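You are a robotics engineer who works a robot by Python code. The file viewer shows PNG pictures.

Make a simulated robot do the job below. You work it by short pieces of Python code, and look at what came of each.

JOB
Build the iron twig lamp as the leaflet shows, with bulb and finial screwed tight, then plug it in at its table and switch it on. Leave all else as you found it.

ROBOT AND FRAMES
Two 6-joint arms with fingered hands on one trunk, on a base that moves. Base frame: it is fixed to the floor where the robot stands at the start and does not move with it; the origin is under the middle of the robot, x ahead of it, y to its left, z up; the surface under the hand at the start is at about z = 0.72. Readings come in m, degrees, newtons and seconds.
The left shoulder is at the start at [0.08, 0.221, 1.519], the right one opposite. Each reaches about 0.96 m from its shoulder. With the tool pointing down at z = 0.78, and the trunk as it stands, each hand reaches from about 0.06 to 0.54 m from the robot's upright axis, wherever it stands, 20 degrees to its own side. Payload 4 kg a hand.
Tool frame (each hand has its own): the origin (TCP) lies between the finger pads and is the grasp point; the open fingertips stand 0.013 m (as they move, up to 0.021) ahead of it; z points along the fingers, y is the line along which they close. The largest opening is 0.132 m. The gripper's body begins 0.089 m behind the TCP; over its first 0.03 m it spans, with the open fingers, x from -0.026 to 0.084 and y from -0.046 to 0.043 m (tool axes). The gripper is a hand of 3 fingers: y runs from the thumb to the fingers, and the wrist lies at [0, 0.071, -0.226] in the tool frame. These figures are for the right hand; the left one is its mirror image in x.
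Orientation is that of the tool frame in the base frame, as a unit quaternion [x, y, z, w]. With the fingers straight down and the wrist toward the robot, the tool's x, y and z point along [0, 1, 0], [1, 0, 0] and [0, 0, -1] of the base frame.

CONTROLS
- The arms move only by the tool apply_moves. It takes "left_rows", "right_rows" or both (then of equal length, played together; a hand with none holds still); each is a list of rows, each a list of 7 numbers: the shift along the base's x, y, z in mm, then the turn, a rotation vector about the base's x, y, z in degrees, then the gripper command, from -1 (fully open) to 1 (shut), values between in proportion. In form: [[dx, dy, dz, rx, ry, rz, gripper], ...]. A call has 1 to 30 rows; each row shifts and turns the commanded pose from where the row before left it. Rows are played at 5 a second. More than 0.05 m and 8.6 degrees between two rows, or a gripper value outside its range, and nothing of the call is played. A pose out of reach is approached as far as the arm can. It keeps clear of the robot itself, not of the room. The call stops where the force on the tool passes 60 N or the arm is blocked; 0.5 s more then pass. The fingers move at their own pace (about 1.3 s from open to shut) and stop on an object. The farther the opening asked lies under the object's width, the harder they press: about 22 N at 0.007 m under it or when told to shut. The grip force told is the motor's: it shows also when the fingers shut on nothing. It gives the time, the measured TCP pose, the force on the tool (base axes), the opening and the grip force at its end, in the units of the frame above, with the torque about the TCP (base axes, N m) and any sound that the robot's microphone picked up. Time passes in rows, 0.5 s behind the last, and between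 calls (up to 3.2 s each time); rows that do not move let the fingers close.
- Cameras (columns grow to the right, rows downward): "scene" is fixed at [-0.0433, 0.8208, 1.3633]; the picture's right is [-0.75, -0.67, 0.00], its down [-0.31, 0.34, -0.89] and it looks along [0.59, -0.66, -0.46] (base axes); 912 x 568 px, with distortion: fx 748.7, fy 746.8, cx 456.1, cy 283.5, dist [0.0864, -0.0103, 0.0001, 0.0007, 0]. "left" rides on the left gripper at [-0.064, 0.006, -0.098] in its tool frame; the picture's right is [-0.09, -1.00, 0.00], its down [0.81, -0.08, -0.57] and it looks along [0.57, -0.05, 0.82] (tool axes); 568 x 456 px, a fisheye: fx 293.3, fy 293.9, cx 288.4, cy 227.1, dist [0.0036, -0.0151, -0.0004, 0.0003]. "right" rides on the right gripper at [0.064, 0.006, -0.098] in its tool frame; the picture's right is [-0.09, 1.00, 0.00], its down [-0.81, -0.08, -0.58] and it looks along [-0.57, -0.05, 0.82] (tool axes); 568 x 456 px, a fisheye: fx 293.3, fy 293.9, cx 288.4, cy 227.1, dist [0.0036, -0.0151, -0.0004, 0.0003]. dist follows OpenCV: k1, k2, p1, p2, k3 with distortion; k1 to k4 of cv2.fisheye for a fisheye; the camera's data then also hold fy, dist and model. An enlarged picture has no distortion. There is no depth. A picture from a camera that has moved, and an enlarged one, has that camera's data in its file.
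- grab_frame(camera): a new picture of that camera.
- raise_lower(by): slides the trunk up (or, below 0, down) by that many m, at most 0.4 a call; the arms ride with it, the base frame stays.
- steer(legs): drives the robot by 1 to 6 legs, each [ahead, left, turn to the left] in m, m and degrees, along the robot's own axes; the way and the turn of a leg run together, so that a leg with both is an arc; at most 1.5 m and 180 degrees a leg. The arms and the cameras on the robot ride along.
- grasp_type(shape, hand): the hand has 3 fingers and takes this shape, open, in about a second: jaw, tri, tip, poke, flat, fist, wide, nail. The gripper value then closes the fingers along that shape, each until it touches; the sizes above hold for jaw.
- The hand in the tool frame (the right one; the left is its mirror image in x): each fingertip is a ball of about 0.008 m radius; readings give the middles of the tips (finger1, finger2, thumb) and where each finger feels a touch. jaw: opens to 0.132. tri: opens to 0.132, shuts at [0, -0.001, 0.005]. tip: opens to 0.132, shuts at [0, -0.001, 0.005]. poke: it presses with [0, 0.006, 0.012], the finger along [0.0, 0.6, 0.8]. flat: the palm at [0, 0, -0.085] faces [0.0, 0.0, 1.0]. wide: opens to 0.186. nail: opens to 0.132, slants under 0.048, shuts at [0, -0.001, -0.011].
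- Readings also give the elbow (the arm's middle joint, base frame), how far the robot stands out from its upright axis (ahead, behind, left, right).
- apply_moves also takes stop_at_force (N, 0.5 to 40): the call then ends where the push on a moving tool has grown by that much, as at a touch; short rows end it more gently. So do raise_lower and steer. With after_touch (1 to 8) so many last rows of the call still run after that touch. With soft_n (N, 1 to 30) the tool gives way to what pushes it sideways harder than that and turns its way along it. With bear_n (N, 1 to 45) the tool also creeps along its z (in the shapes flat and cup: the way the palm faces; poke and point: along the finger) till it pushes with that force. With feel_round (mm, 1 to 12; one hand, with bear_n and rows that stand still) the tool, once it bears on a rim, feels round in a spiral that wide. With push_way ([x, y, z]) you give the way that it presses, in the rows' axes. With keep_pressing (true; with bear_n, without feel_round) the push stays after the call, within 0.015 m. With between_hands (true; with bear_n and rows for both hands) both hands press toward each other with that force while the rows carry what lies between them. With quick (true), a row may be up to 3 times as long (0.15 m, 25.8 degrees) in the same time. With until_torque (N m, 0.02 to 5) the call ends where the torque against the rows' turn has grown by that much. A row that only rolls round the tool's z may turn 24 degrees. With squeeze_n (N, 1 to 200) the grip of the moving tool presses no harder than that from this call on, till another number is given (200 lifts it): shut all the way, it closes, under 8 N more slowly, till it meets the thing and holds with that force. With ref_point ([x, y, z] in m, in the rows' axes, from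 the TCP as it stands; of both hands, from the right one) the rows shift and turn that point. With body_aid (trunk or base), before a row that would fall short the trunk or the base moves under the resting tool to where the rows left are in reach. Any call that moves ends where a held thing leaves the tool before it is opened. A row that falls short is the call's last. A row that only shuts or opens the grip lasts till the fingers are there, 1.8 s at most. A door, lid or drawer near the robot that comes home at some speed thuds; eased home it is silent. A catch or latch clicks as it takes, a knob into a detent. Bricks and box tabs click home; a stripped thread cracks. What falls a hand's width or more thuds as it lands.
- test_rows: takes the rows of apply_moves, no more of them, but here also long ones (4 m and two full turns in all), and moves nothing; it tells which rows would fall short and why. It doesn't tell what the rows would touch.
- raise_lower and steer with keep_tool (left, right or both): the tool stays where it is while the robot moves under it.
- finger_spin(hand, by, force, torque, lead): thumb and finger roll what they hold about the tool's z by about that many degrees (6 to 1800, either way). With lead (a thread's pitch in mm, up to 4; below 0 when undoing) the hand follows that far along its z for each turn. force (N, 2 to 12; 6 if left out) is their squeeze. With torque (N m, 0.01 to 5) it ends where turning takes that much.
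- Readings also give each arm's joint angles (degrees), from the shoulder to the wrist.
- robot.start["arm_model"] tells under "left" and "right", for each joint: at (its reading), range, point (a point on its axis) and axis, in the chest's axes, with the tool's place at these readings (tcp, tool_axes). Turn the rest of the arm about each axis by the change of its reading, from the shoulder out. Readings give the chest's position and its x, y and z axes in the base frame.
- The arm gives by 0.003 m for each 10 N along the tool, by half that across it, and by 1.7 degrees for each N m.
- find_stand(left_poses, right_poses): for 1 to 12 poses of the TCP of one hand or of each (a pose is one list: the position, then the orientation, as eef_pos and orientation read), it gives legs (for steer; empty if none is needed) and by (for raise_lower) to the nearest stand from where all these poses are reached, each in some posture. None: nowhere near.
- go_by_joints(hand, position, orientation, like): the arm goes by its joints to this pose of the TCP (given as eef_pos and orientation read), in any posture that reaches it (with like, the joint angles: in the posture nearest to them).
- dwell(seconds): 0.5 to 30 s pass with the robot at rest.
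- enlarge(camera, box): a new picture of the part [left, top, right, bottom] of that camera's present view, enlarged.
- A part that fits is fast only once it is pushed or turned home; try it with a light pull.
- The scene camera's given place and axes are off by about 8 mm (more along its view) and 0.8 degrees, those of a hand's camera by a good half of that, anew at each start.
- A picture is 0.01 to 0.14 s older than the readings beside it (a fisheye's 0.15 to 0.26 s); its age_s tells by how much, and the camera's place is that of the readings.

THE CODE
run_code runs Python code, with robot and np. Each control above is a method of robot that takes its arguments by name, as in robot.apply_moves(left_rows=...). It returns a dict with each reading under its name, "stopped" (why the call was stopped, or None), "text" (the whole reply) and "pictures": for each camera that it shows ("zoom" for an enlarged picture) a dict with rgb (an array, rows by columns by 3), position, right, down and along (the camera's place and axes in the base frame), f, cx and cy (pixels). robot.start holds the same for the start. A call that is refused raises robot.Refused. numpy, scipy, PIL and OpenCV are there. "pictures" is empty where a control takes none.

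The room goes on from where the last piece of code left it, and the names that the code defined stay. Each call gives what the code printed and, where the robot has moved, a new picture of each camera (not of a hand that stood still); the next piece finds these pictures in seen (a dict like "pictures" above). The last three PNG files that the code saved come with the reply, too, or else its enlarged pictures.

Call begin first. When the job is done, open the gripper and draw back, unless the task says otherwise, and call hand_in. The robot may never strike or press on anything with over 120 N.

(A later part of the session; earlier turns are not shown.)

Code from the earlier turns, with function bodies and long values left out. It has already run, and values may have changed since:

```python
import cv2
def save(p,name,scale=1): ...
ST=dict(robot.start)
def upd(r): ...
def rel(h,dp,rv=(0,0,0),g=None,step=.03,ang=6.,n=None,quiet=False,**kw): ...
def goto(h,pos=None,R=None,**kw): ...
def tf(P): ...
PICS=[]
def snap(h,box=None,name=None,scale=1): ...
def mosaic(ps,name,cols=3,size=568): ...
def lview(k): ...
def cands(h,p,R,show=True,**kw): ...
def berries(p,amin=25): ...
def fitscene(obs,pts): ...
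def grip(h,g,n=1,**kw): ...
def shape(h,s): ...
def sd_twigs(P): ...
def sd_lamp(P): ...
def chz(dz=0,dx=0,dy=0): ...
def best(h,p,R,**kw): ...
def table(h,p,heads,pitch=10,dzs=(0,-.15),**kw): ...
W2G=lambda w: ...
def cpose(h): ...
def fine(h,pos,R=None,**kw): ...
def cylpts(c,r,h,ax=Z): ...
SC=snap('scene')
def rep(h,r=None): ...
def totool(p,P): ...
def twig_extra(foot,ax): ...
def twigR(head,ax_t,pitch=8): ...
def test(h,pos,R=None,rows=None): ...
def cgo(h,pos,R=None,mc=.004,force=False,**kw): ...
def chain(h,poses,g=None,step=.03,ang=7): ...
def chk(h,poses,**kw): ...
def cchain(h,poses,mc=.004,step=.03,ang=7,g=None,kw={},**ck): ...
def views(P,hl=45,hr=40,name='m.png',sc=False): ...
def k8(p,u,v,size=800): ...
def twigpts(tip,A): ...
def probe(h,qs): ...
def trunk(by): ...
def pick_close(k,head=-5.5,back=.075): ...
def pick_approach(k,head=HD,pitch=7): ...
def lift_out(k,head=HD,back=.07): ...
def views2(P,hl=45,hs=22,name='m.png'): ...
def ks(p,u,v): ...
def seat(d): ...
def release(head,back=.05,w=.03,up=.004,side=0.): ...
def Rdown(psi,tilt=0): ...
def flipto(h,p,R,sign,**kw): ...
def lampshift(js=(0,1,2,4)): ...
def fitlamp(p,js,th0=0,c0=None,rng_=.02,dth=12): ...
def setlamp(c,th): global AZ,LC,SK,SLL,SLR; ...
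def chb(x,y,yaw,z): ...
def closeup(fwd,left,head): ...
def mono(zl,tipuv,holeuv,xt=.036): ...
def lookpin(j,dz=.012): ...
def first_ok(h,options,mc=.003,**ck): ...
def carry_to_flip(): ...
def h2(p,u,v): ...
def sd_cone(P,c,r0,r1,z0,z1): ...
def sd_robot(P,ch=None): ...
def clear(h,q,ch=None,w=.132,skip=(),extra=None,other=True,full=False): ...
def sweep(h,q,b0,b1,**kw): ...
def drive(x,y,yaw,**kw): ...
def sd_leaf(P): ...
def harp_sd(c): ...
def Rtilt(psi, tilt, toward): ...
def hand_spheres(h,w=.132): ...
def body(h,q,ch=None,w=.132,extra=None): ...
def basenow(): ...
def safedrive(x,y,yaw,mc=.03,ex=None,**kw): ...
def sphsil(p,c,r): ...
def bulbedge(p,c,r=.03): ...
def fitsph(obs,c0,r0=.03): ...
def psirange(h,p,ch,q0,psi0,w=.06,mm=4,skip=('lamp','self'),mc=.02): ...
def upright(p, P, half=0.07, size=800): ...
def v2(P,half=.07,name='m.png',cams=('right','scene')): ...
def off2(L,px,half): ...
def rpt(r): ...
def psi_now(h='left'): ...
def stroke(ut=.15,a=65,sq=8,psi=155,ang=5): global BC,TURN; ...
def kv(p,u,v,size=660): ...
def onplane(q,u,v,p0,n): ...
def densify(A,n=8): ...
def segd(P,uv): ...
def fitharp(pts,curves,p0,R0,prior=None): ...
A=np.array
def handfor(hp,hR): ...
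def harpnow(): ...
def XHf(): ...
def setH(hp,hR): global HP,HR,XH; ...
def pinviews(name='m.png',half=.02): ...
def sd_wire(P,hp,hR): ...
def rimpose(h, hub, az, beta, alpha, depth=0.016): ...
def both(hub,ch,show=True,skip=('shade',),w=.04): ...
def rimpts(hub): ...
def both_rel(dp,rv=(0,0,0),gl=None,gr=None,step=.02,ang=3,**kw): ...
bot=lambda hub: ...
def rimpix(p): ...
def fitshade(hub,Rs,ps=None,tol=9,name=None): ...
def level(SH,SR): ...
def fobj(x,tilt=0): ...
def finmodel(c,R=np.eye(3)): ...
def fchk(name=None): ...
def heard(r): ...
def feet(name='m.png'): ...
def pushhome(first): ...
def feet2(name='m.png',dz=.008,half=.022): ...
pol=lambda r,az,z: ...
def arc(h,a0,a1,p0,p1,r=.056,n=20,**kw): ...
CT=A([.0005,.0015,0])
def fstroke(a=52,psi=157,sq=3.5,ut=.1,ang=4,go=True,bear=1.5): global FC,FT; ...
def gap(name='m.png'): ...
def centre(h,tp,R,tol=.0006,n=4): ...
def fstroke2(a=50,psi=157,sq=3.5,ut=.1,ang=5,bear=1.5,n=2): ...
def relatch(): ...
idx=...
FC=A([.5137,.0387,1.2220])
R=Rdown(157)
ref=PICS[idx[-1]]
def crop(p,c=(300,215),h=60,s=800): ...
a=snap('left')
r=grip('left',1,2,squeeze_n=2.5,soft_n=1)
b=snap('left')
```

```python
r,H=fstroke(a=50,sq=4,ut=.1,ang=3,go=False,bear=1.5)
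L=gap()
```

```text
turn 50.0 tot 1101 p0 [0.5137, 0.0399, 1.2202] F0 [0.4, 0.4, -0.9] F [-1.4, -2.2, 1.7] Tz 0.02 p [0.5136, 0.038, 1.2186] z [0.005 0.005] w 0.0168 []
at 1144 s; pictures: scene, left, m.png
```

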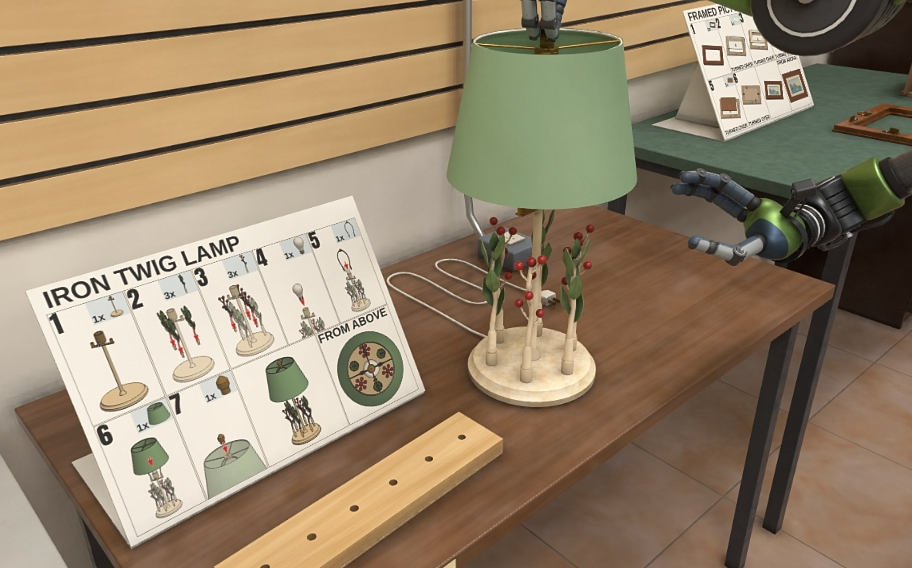

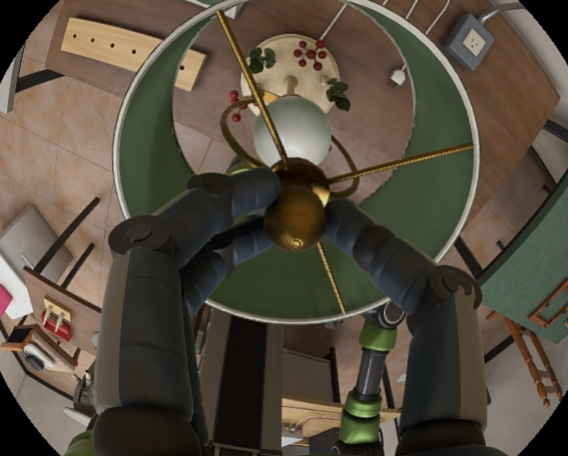

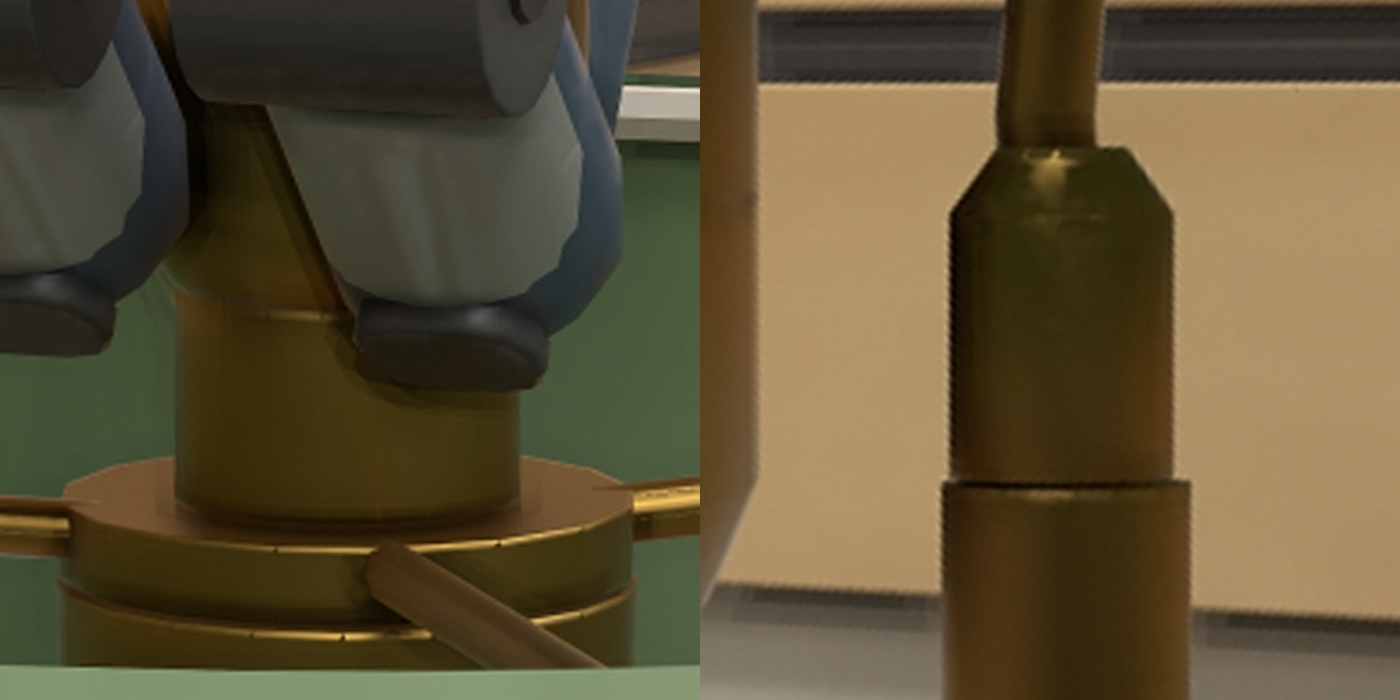

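```python
AREF=a
def fshift(p):
    up=8
    def f(q,x0,y0,x1,y1):return cv2.resize(q['rgb'][y0:y1,x0:x1].astype(np.float32),None,fx=up,fy=up,interpolation=cv2.INTER_CUBIC)
    T=f(AREF,272,200,330,254);S=f(p,262,190,340,264)
    m=cv2.matchTemplate(S,T,cv2.TM_CCOEFF_NORMED);y,x=np.unravel_index(m.argmax(),m.shape)
    return A([x/up-10,y/up-10]),m.max()
def vcentre(R):
    for i in range(4):
        s,q=fshift(snap('left'));d=A([s[1]*.00041/.81,-s[0]*.00041+.0003,0])
        z=FC[2]-.001-cpose('left')[0][2]
        print('   shift',s,round(float(q),2),'d',(d*1000).round(1),'dz',round(z*1000,1))
        if abs(d[0])<.0009 and abs(d[1])<.001 and abs(z)<.002:return True
        rel('left',R@d+[0,0,z if abs(z)>.0012 else 0],quiet=True)
    return False
def fstroke3(a=50,sq=4,ut=.1,ang=3,bear=1.5):
    R=Rdown(157);r=grip('left',W2G(.032),1);H=heard(r);h,e=centre('left',FC-R@CT+[0,.0005,-.001],R,n=1);H+=h
    if not vcentre(R):print('not centred');return None,['x']
    r=grip('left',1,2,squeeze_n=2.5,soft_n=1);H+=heard(r)
    r,h=fstroke(a=a,sq=sq,ut=ut,ang=ang,go=False,bear=bear)
    return r,H+h
r,H=fstroke3();print(H)
L=gap()
```

```text
shift [-0.25   0.125] 0.99 d [0.1 0.4 0. ] dz -0.4
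turn 49.9 tot 1151 p0 [0.5148, 0.0395, 1.2207] F0 [0.4, -0.3, 0.1] F [-1.0, -0.9, 1.9] Tz -0.02 p [0.5161, 0.0385, 1.2183] z [ 0.005 -0.003] w 0.0177 ['heard: pop'] 
['heard: pop']
at 1153 s; pictures: scene, m.png
```

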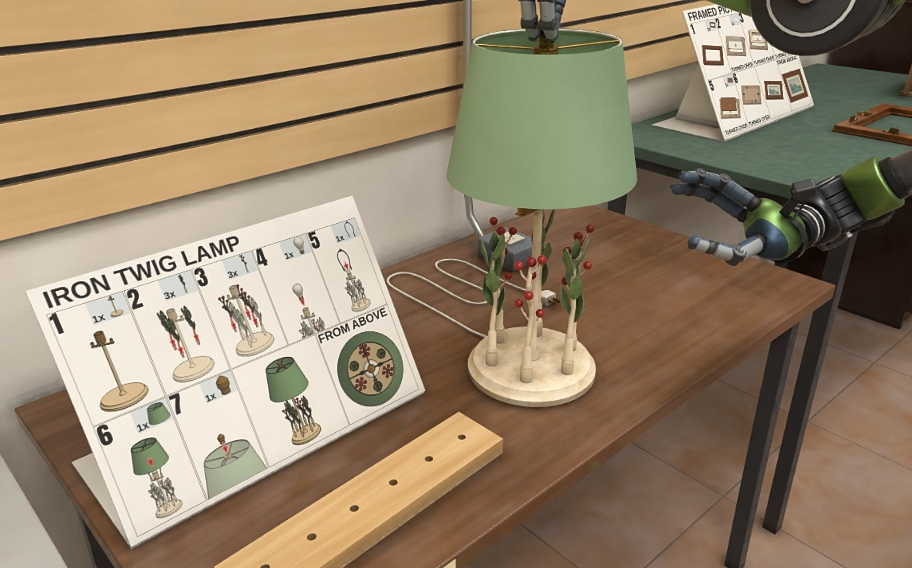

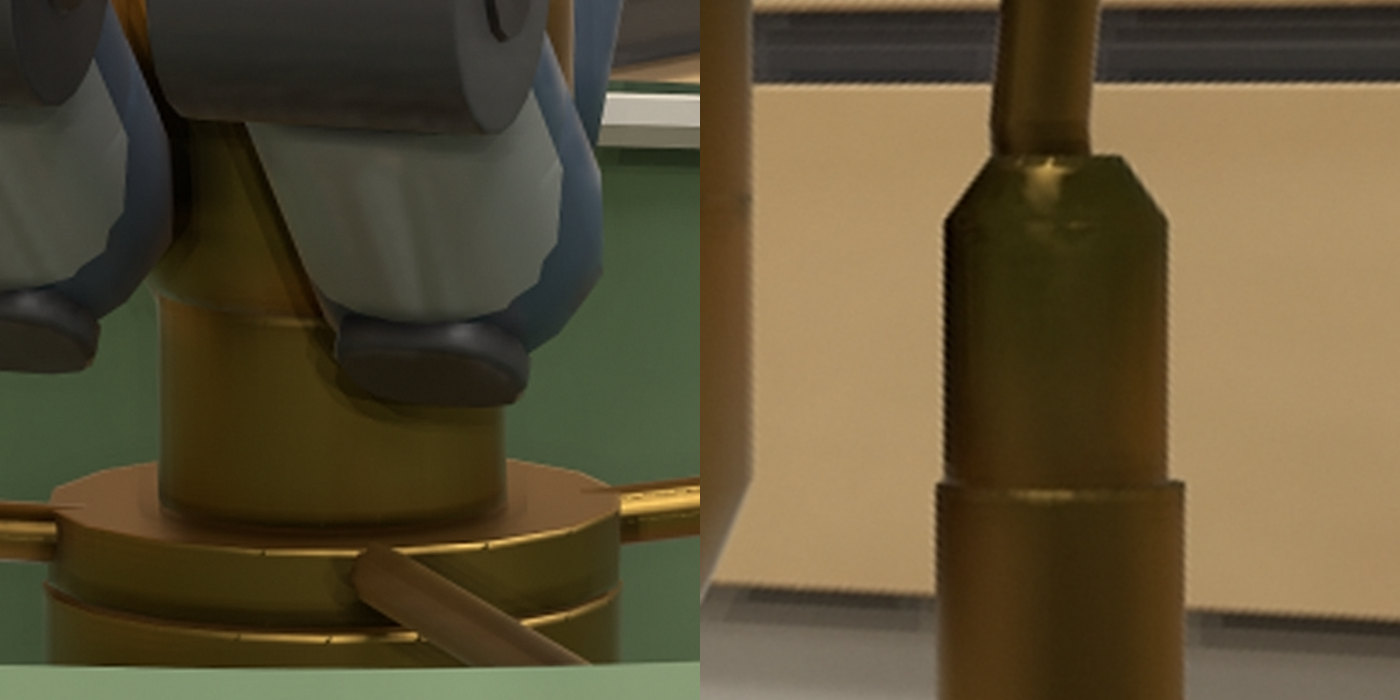

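```python
L0=gap(None)
for i in range(3):
    r,H=fstroke2(sq=6,ang=3,ut=.1)
    if H or r['stopped'] or abs(ST['left_torque'][2])>.09:break
L=gap(None)
mosaic(L0+L,'m.png',2,600)
```

```text
centred [ 1.  -0.   0.4] turn 49.6 tot 1201 p0 [0.515, 0.0383, 1.2209] F0 [0.4, -0.4, 0.0] F [-0.2, 0.6, 1.6] Tz -0.01 p [0.5142, 0.0383, 1.2197] z [0.002 0.002] w 0.0158 [] 
  centred [-0.7  0.2 -0.4] turn 49.7 tot 1250 p0 [0.514, 0.0399, 1.2216] F0 [0.1, -0.6, 0.4] F [-0.6, -0.3, 1.3] Tz 0.01 p [0.5133, 0.0383, 1.2204] z [-0.008  0.001] w 0.0167 [] 
  centred [ 0.5 -0.8  0.1] turn 50.0 tot 1300 p0 [0.5145, 0.0391, 1.2205] F0 [-0.8, 0.3, -0.6] F [-0.7, -0.6, 2.0] Tz 0.01 p [0.5143, 0.0372, 1.22] z [0.005 0.005] w 0.0164 []
at 1179 s; pictures: scene, m.png
```

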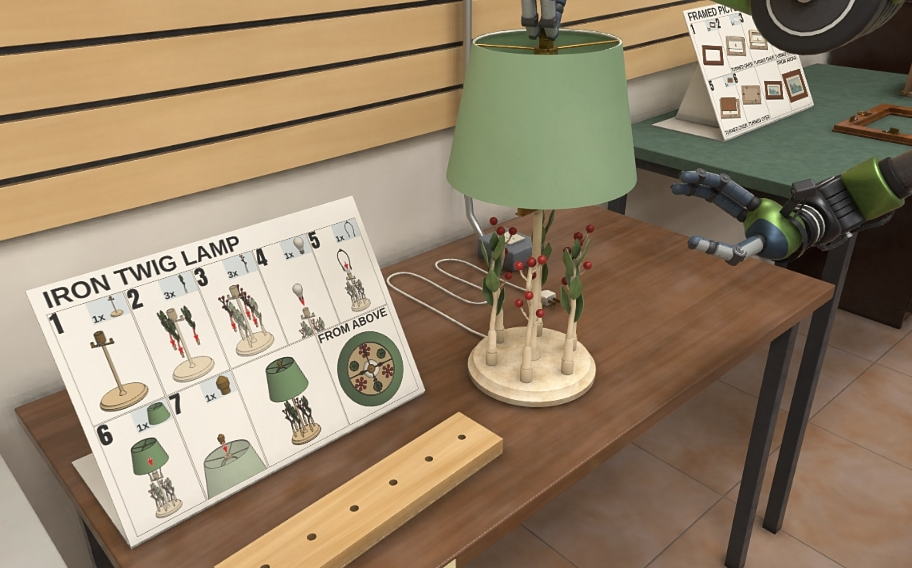

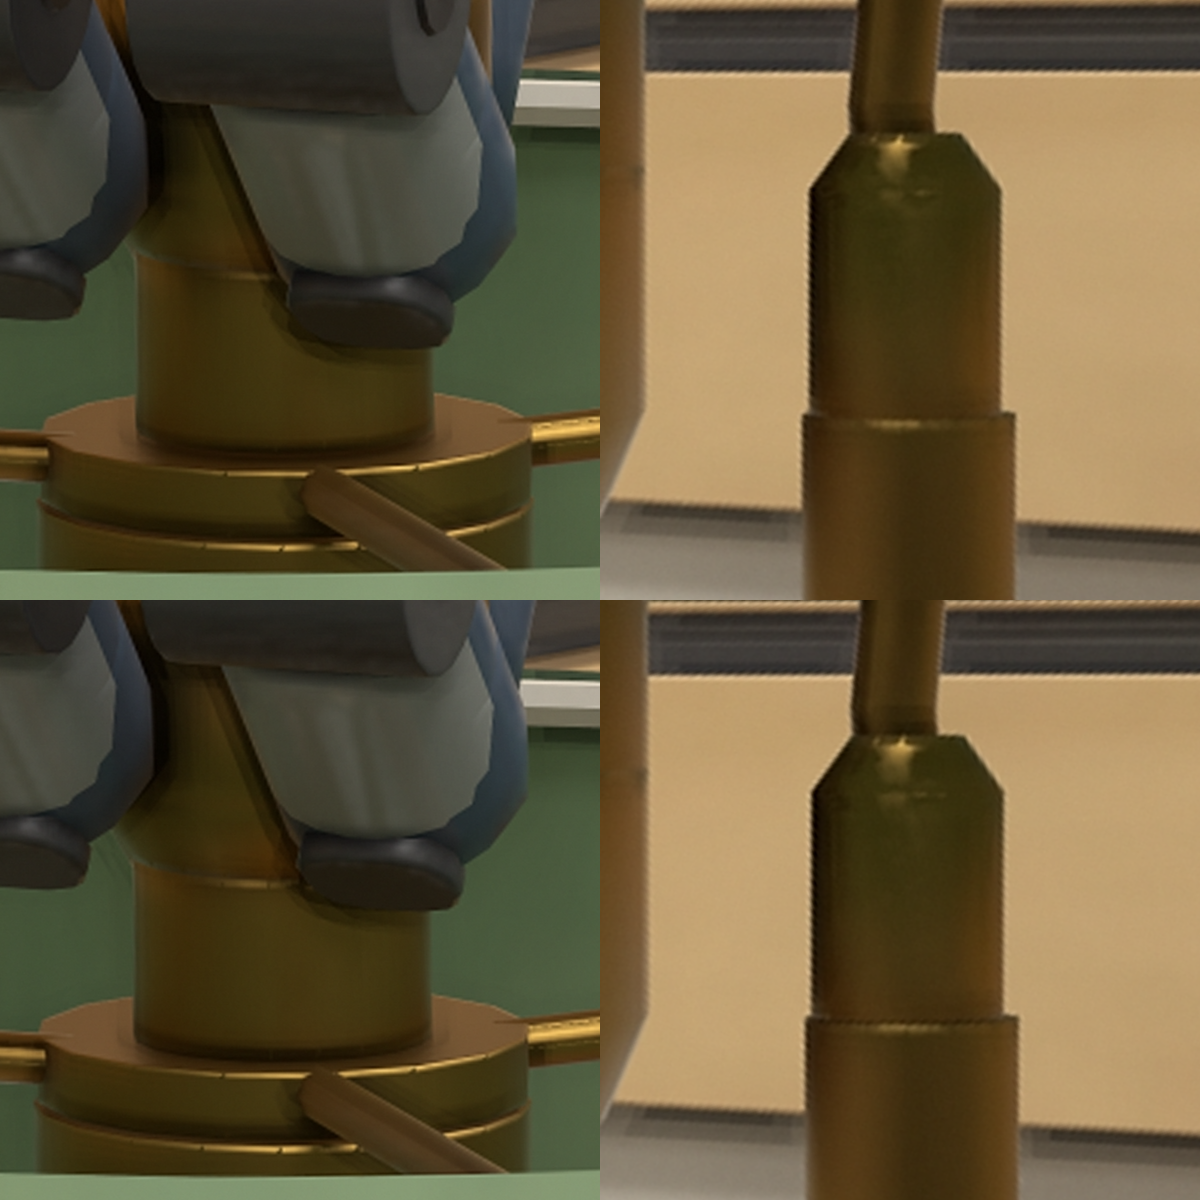

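```python
L0=gap(None)
for i in range(3):
    r,H=fstroke2(sq=6,ang=3,ut=.1)
    if H or r['stopped'] or abs(ST['left_torque'][2])>.09:break
L=gap(None)
mosaic(L0+L,'m.png',2,600)
```

```text
centred [-0.2 -0.1 -0.2] turn 49.7 tot 1350 p0 [0.5143, 0.0379, 1.2194] F0 [-0.3, -0.8, -0.4] F [-0.3, -1.0, 0.0] Tz 0.02 p [0.5137, 0.037, 1.2193] z [-0.003  0.004] w 0.0175 ['heard: snap', 'heard: pop']
at 1188 s; pictures: scene, m.png
```

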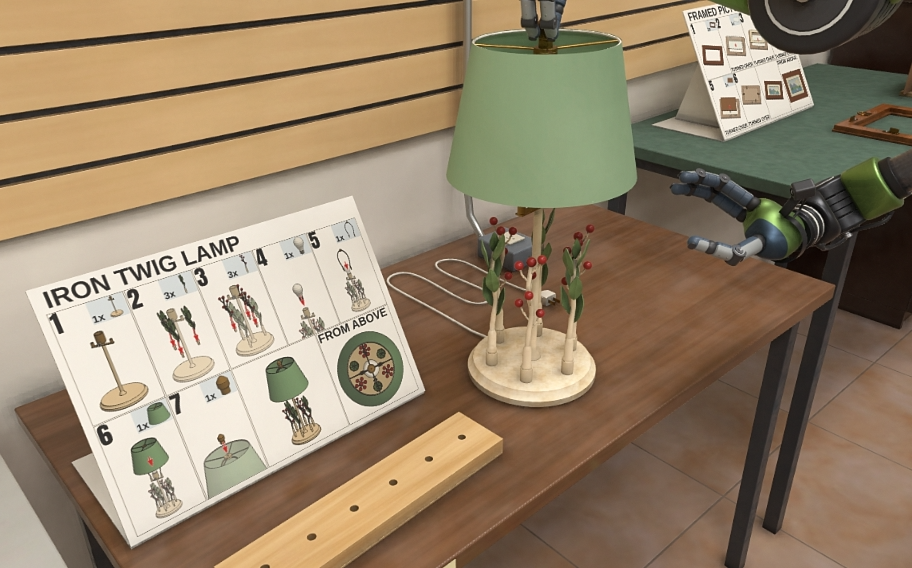

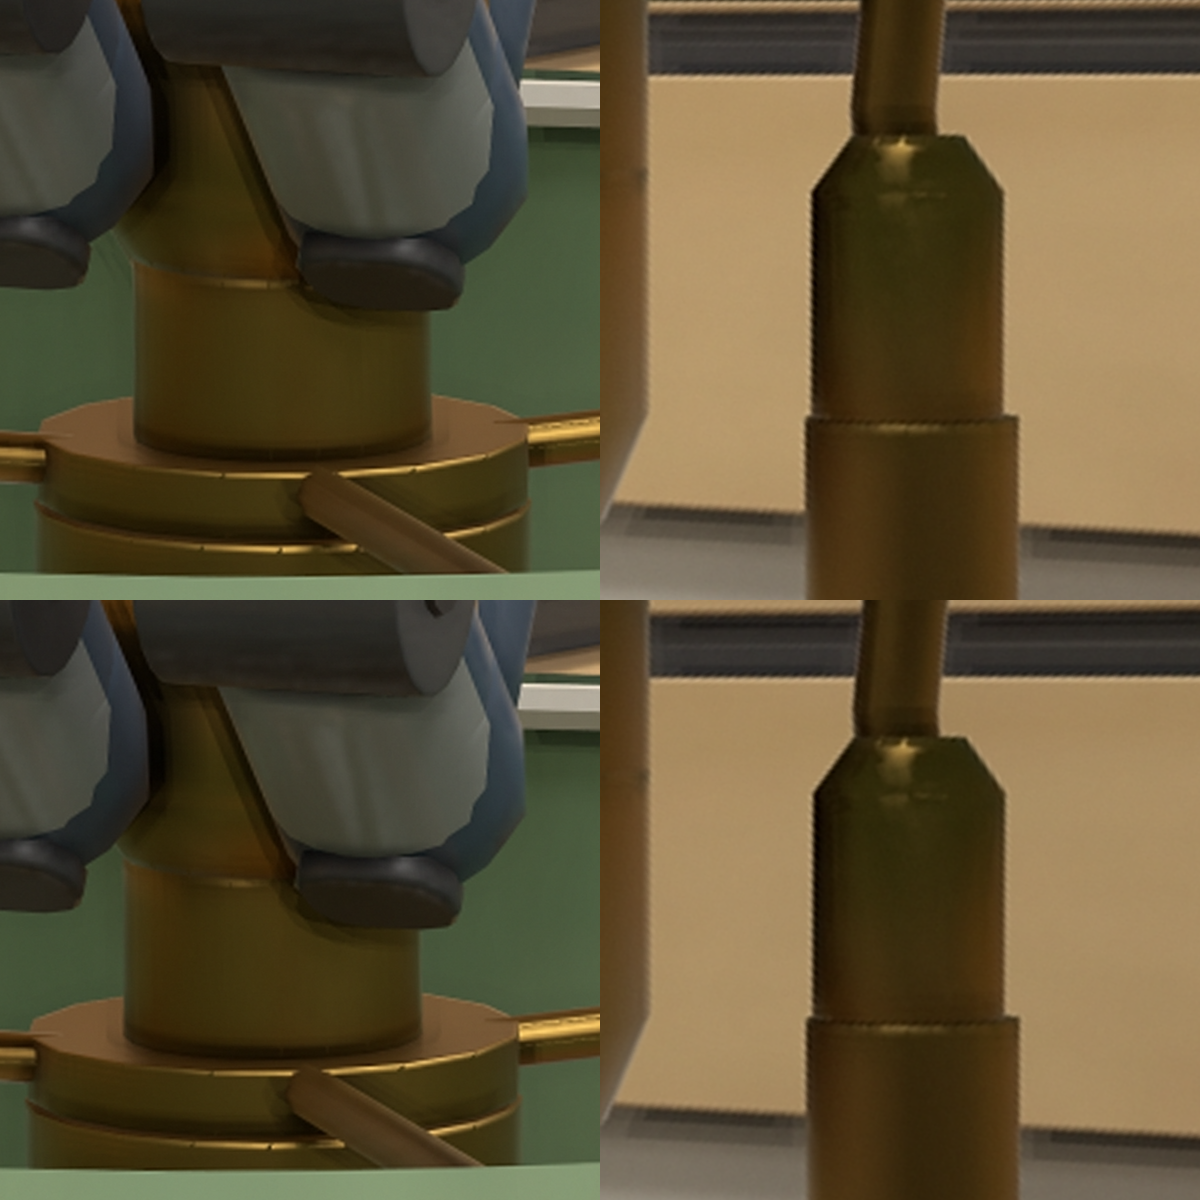

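```python
print(ST['text'][-300:])
L0=gap(None)
r,H=fstroke2(sq=7,ang=3,ut=.1)
L=gap(None)
mosaic(L0+L,'m.png',2,600)
```

```text
the tool's z of: [20.0, -50.0]
trunk travel left (down, up): [-0.831, 0.009]
robot x, y, heading: [-0.1356, -0.1301, 0.3]
stands out: [0.739, 0.29, 0.294, 0.306]
chest position: [-0.1324, -0.1289, 1.5789]
chest axes: [[1.0, 0.0044, -0.0029], [-0.0044, 1.0, -0.0001], [0.0029, 0.0002, 1.0]]
heard: pop
  centred [-1.4  0.2  0.5] turn 49.7 tot 1400 p0 [0.5155, 0.0383, 1.2196] F0 [-0.3, 0.6, 0.4] F [-1.4, -1.1, 0.2] Tz 0.04 p [0.5122, 0.0377, 1.2195] z [-0.007  0.005] w 0.0168 ['heard: snap']
at 1197 s; pictures: scene, m.png
```

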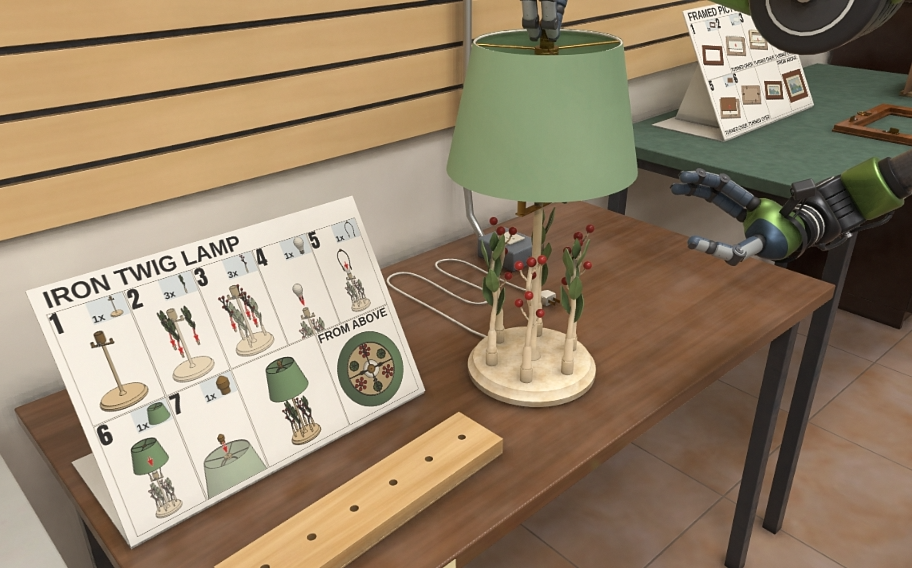

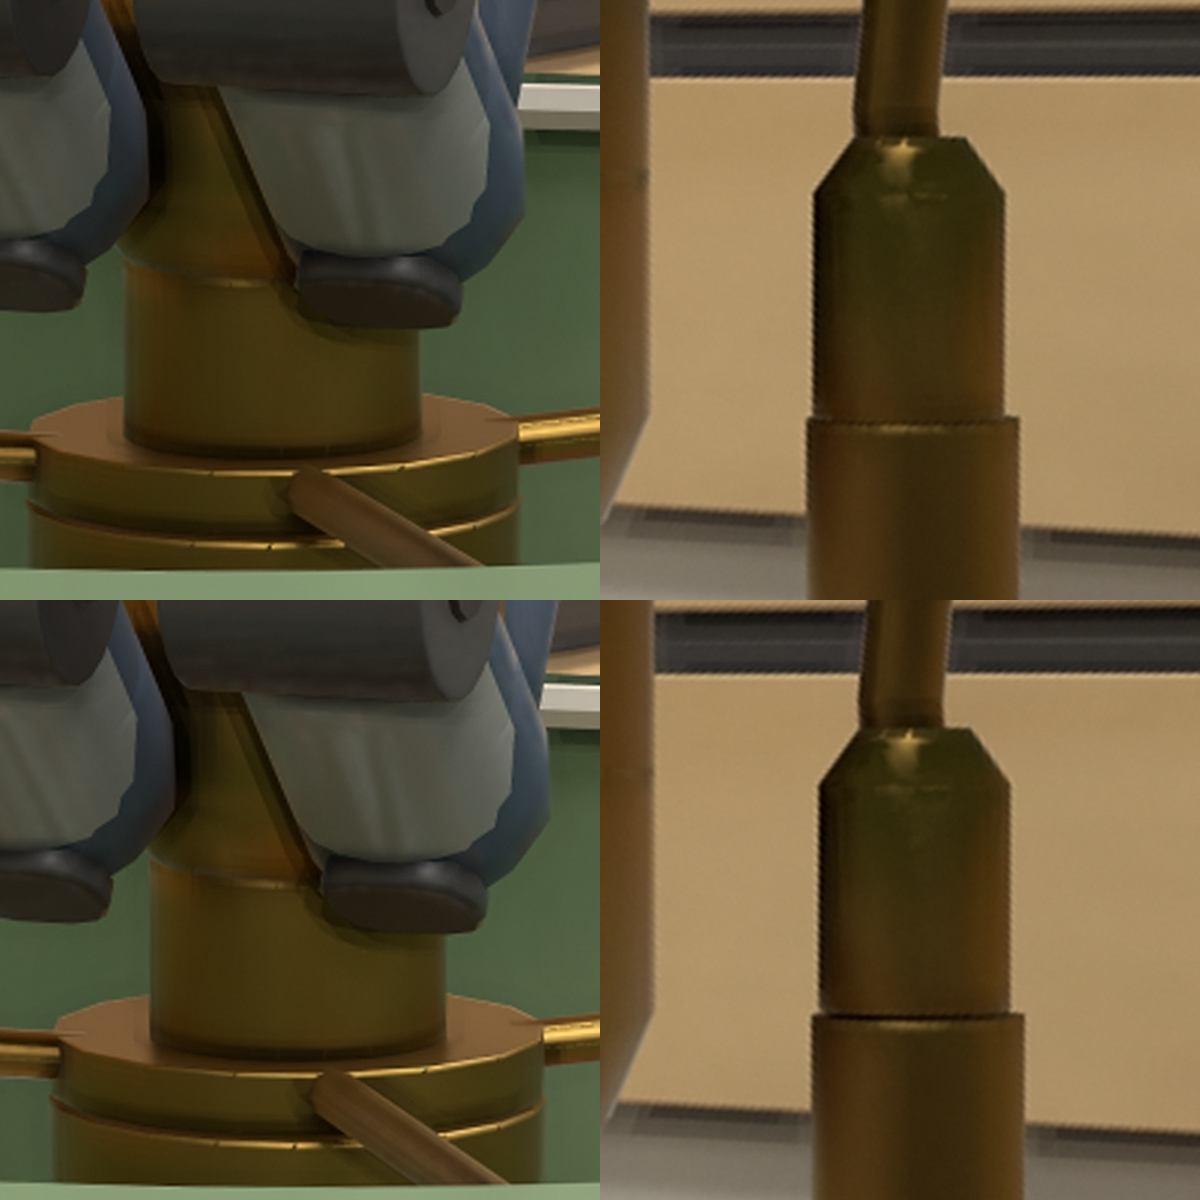

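```python
old=[p for p in PICS if p['cam']=='scene' and p['rgb'].shape[:2]==(568,912)][-1]
new=snap('scene')
print(old['st']['clock'])
def c2(p):return cv2.resize(p['rgb'][0:300,400:700],(660,660),interpolation=cv2.INTER_CUBIC)
mosaic([c2(old),c2(seen['scene']),c2(new)],'m.png',3,660)
snap('right',None,'r.png',1.5);
```

```text
960.7
at 1197 s; pictures: m.png, r.png
```

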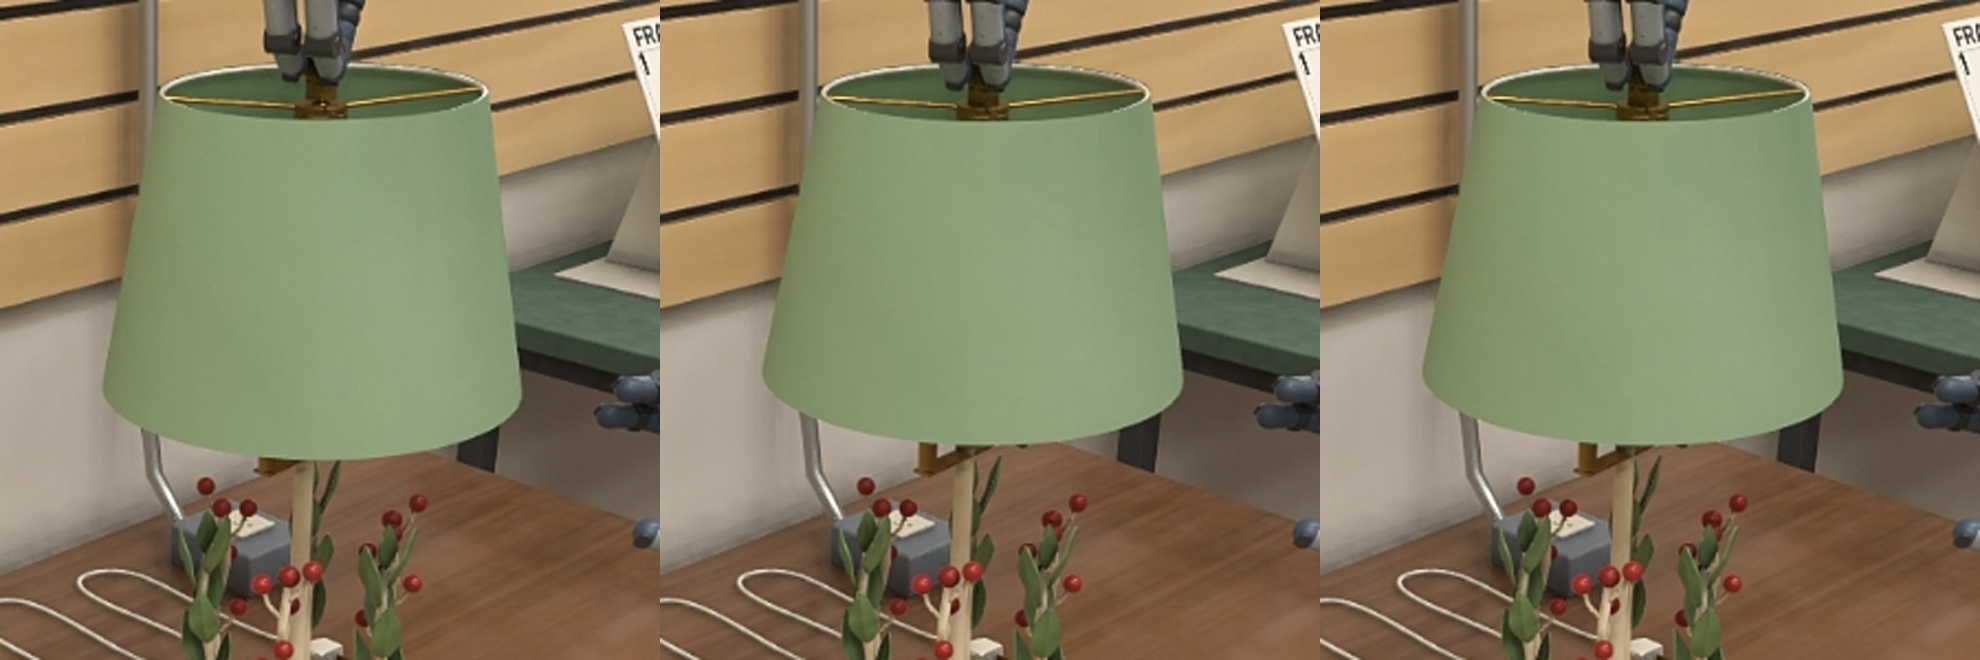

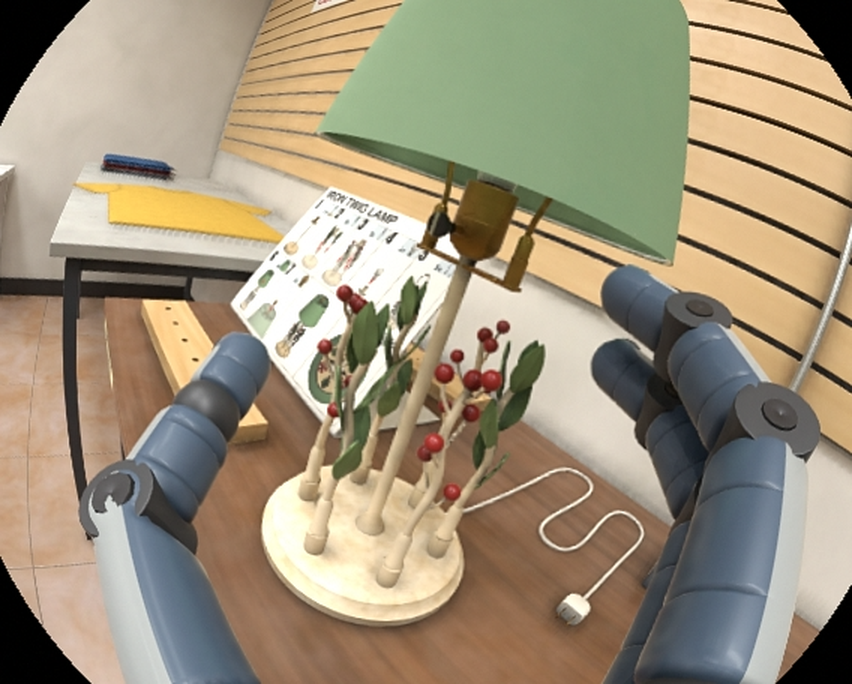

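```python
def gmask(p):
    im=p['rgb'].astype(int);return (im[...,1]>im[...,0]+10)&(im[...,1]>im[...,2]+15)&(im[...,1]>110)
for p in (old,new):
    m=gmask(p);print([ (c,int(np.where(m[:215,c])[0].min()),int(np.where(m[:215,c])[0].max())) for c in (455,480,510,545,580,610,630)])
d=np.abs(old['rgb'].astype(int)-new['rgb'].astype(int)).clip(0,85).astype(np.uint8)*3
save(d[0:300,400:700],'d.png',3)
L=feet('b.png')
```

```text
[(455, 138, 187), (480, 49, 198), (510, 53, 205), (545, 55, 207), (580, 53, 205), (610, 47, 199), (630, 123, 189)]
[(455, 134, 180), (480, 48, 192), (510, 53, 198), (545, 56, 201), (580, 54, 199), (610, 49, 193), (630, 113, 183)]
at 1197 s; pictures: d.png, b.png
```

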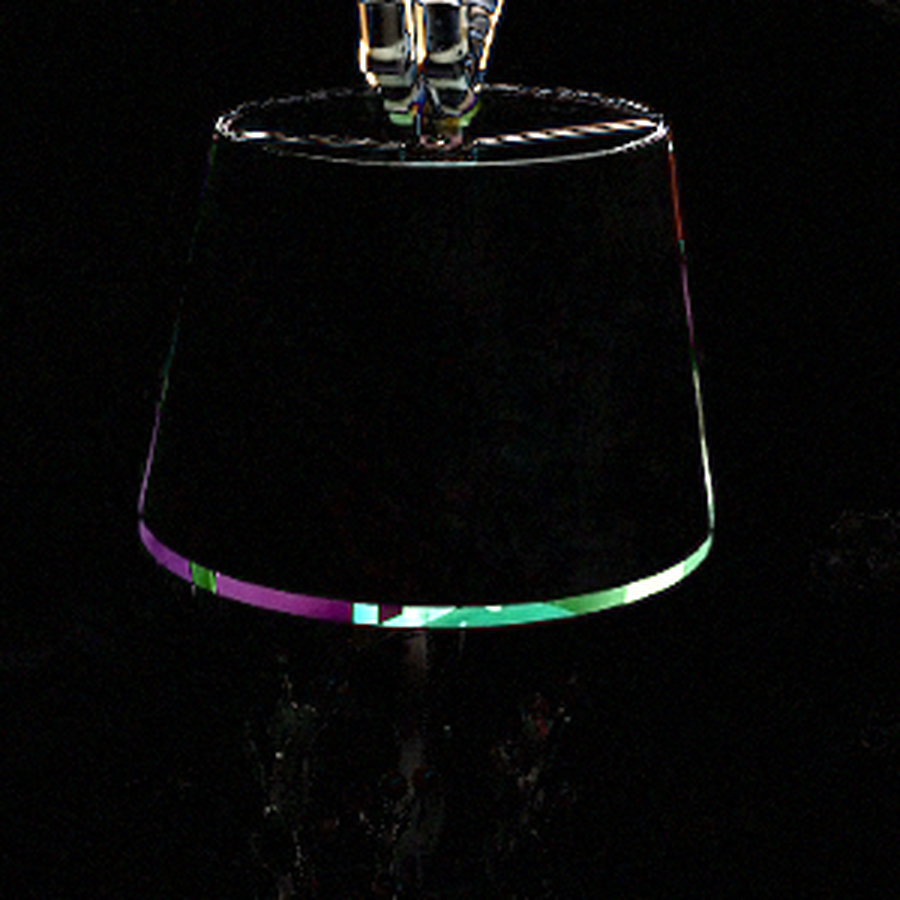

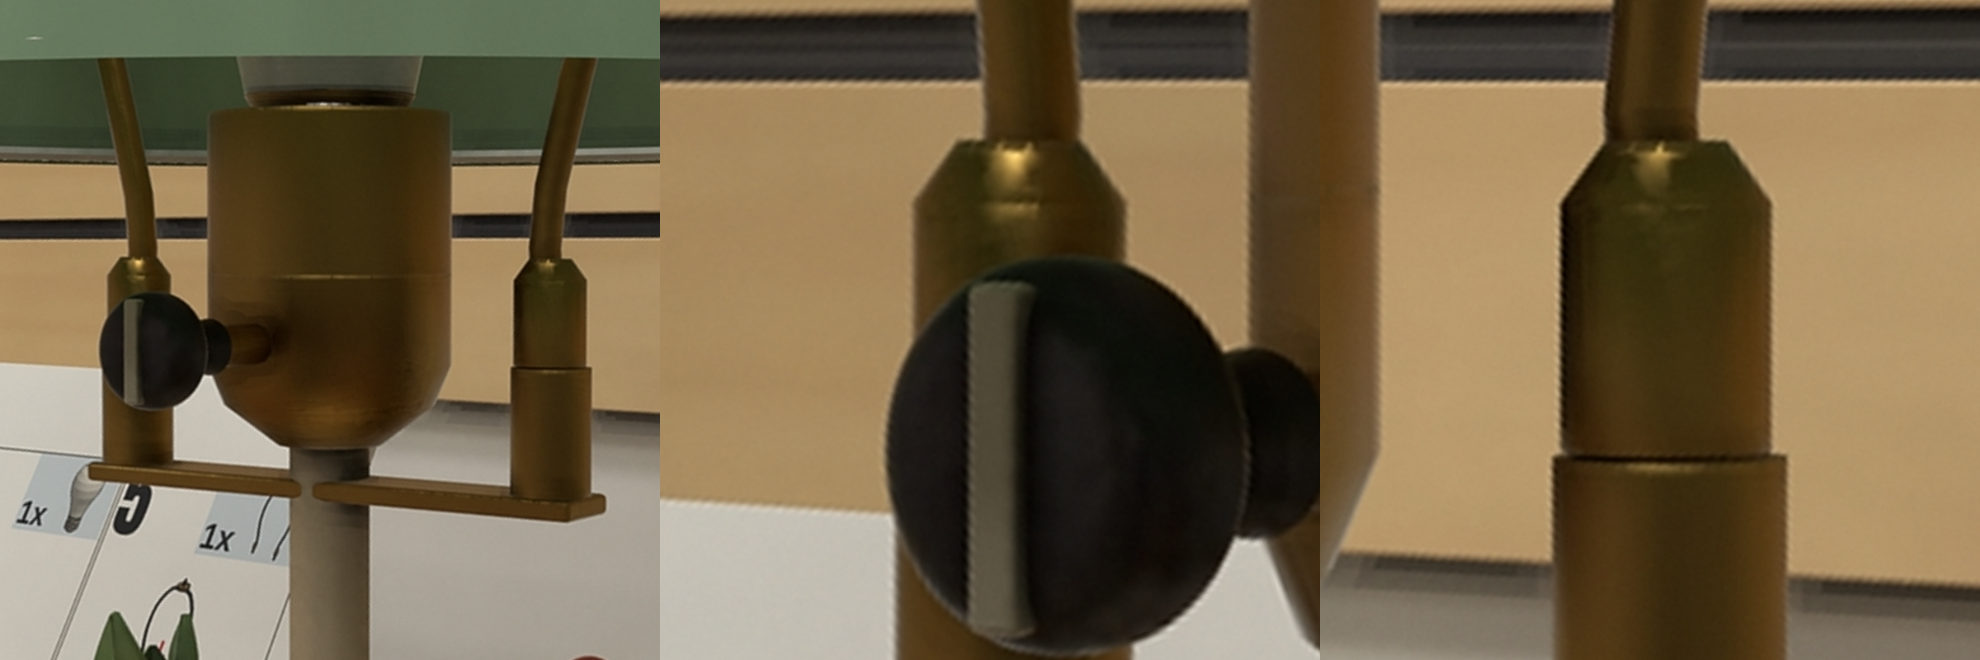

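```python
r=grip('left',W2G(.04),2);rpt(r)
r=rel('left',[0,0,.04],step=.01);rpt(r)
r=upd(robot.dwell(seconds=2));rpt(r)
new=snap('scene');m=gmask(new);print([ (c,int(np.where(m[:215,c])[0].min()),int(np.where(m[:215,c])[0].max())) for c in (455,480,510,545,580,610,630)])
snap('scene',[420,0,670,250],'s.png')
L=gap('g.png')
save(SC,'sc0.png',1.5)
```

```text
>> left joints allow a turn about the tool's z of: [20.0, -50.0]
left p [0.513  0.0361 1.2591] z [-0.007  0.003 -1.   ] F [0.2, 0.9, -0.7] T [0.0, 0.0, 0.0] w 0.0391 g 0.0 q [1, 37, 0, 91, 41, -110, 127] stop: 
   >> left joints allow a turn about the tool's z of: [10.0, -50.0]
[(455, 137, 184), (480, 49, 197), (510, 53, 203), (545, 56, 206), (580, 53, 204), (610, 49, 198), (630, 117, 188)]
at 1202 s; pictures: scene, left, s.png, g.png, sc0.png
```

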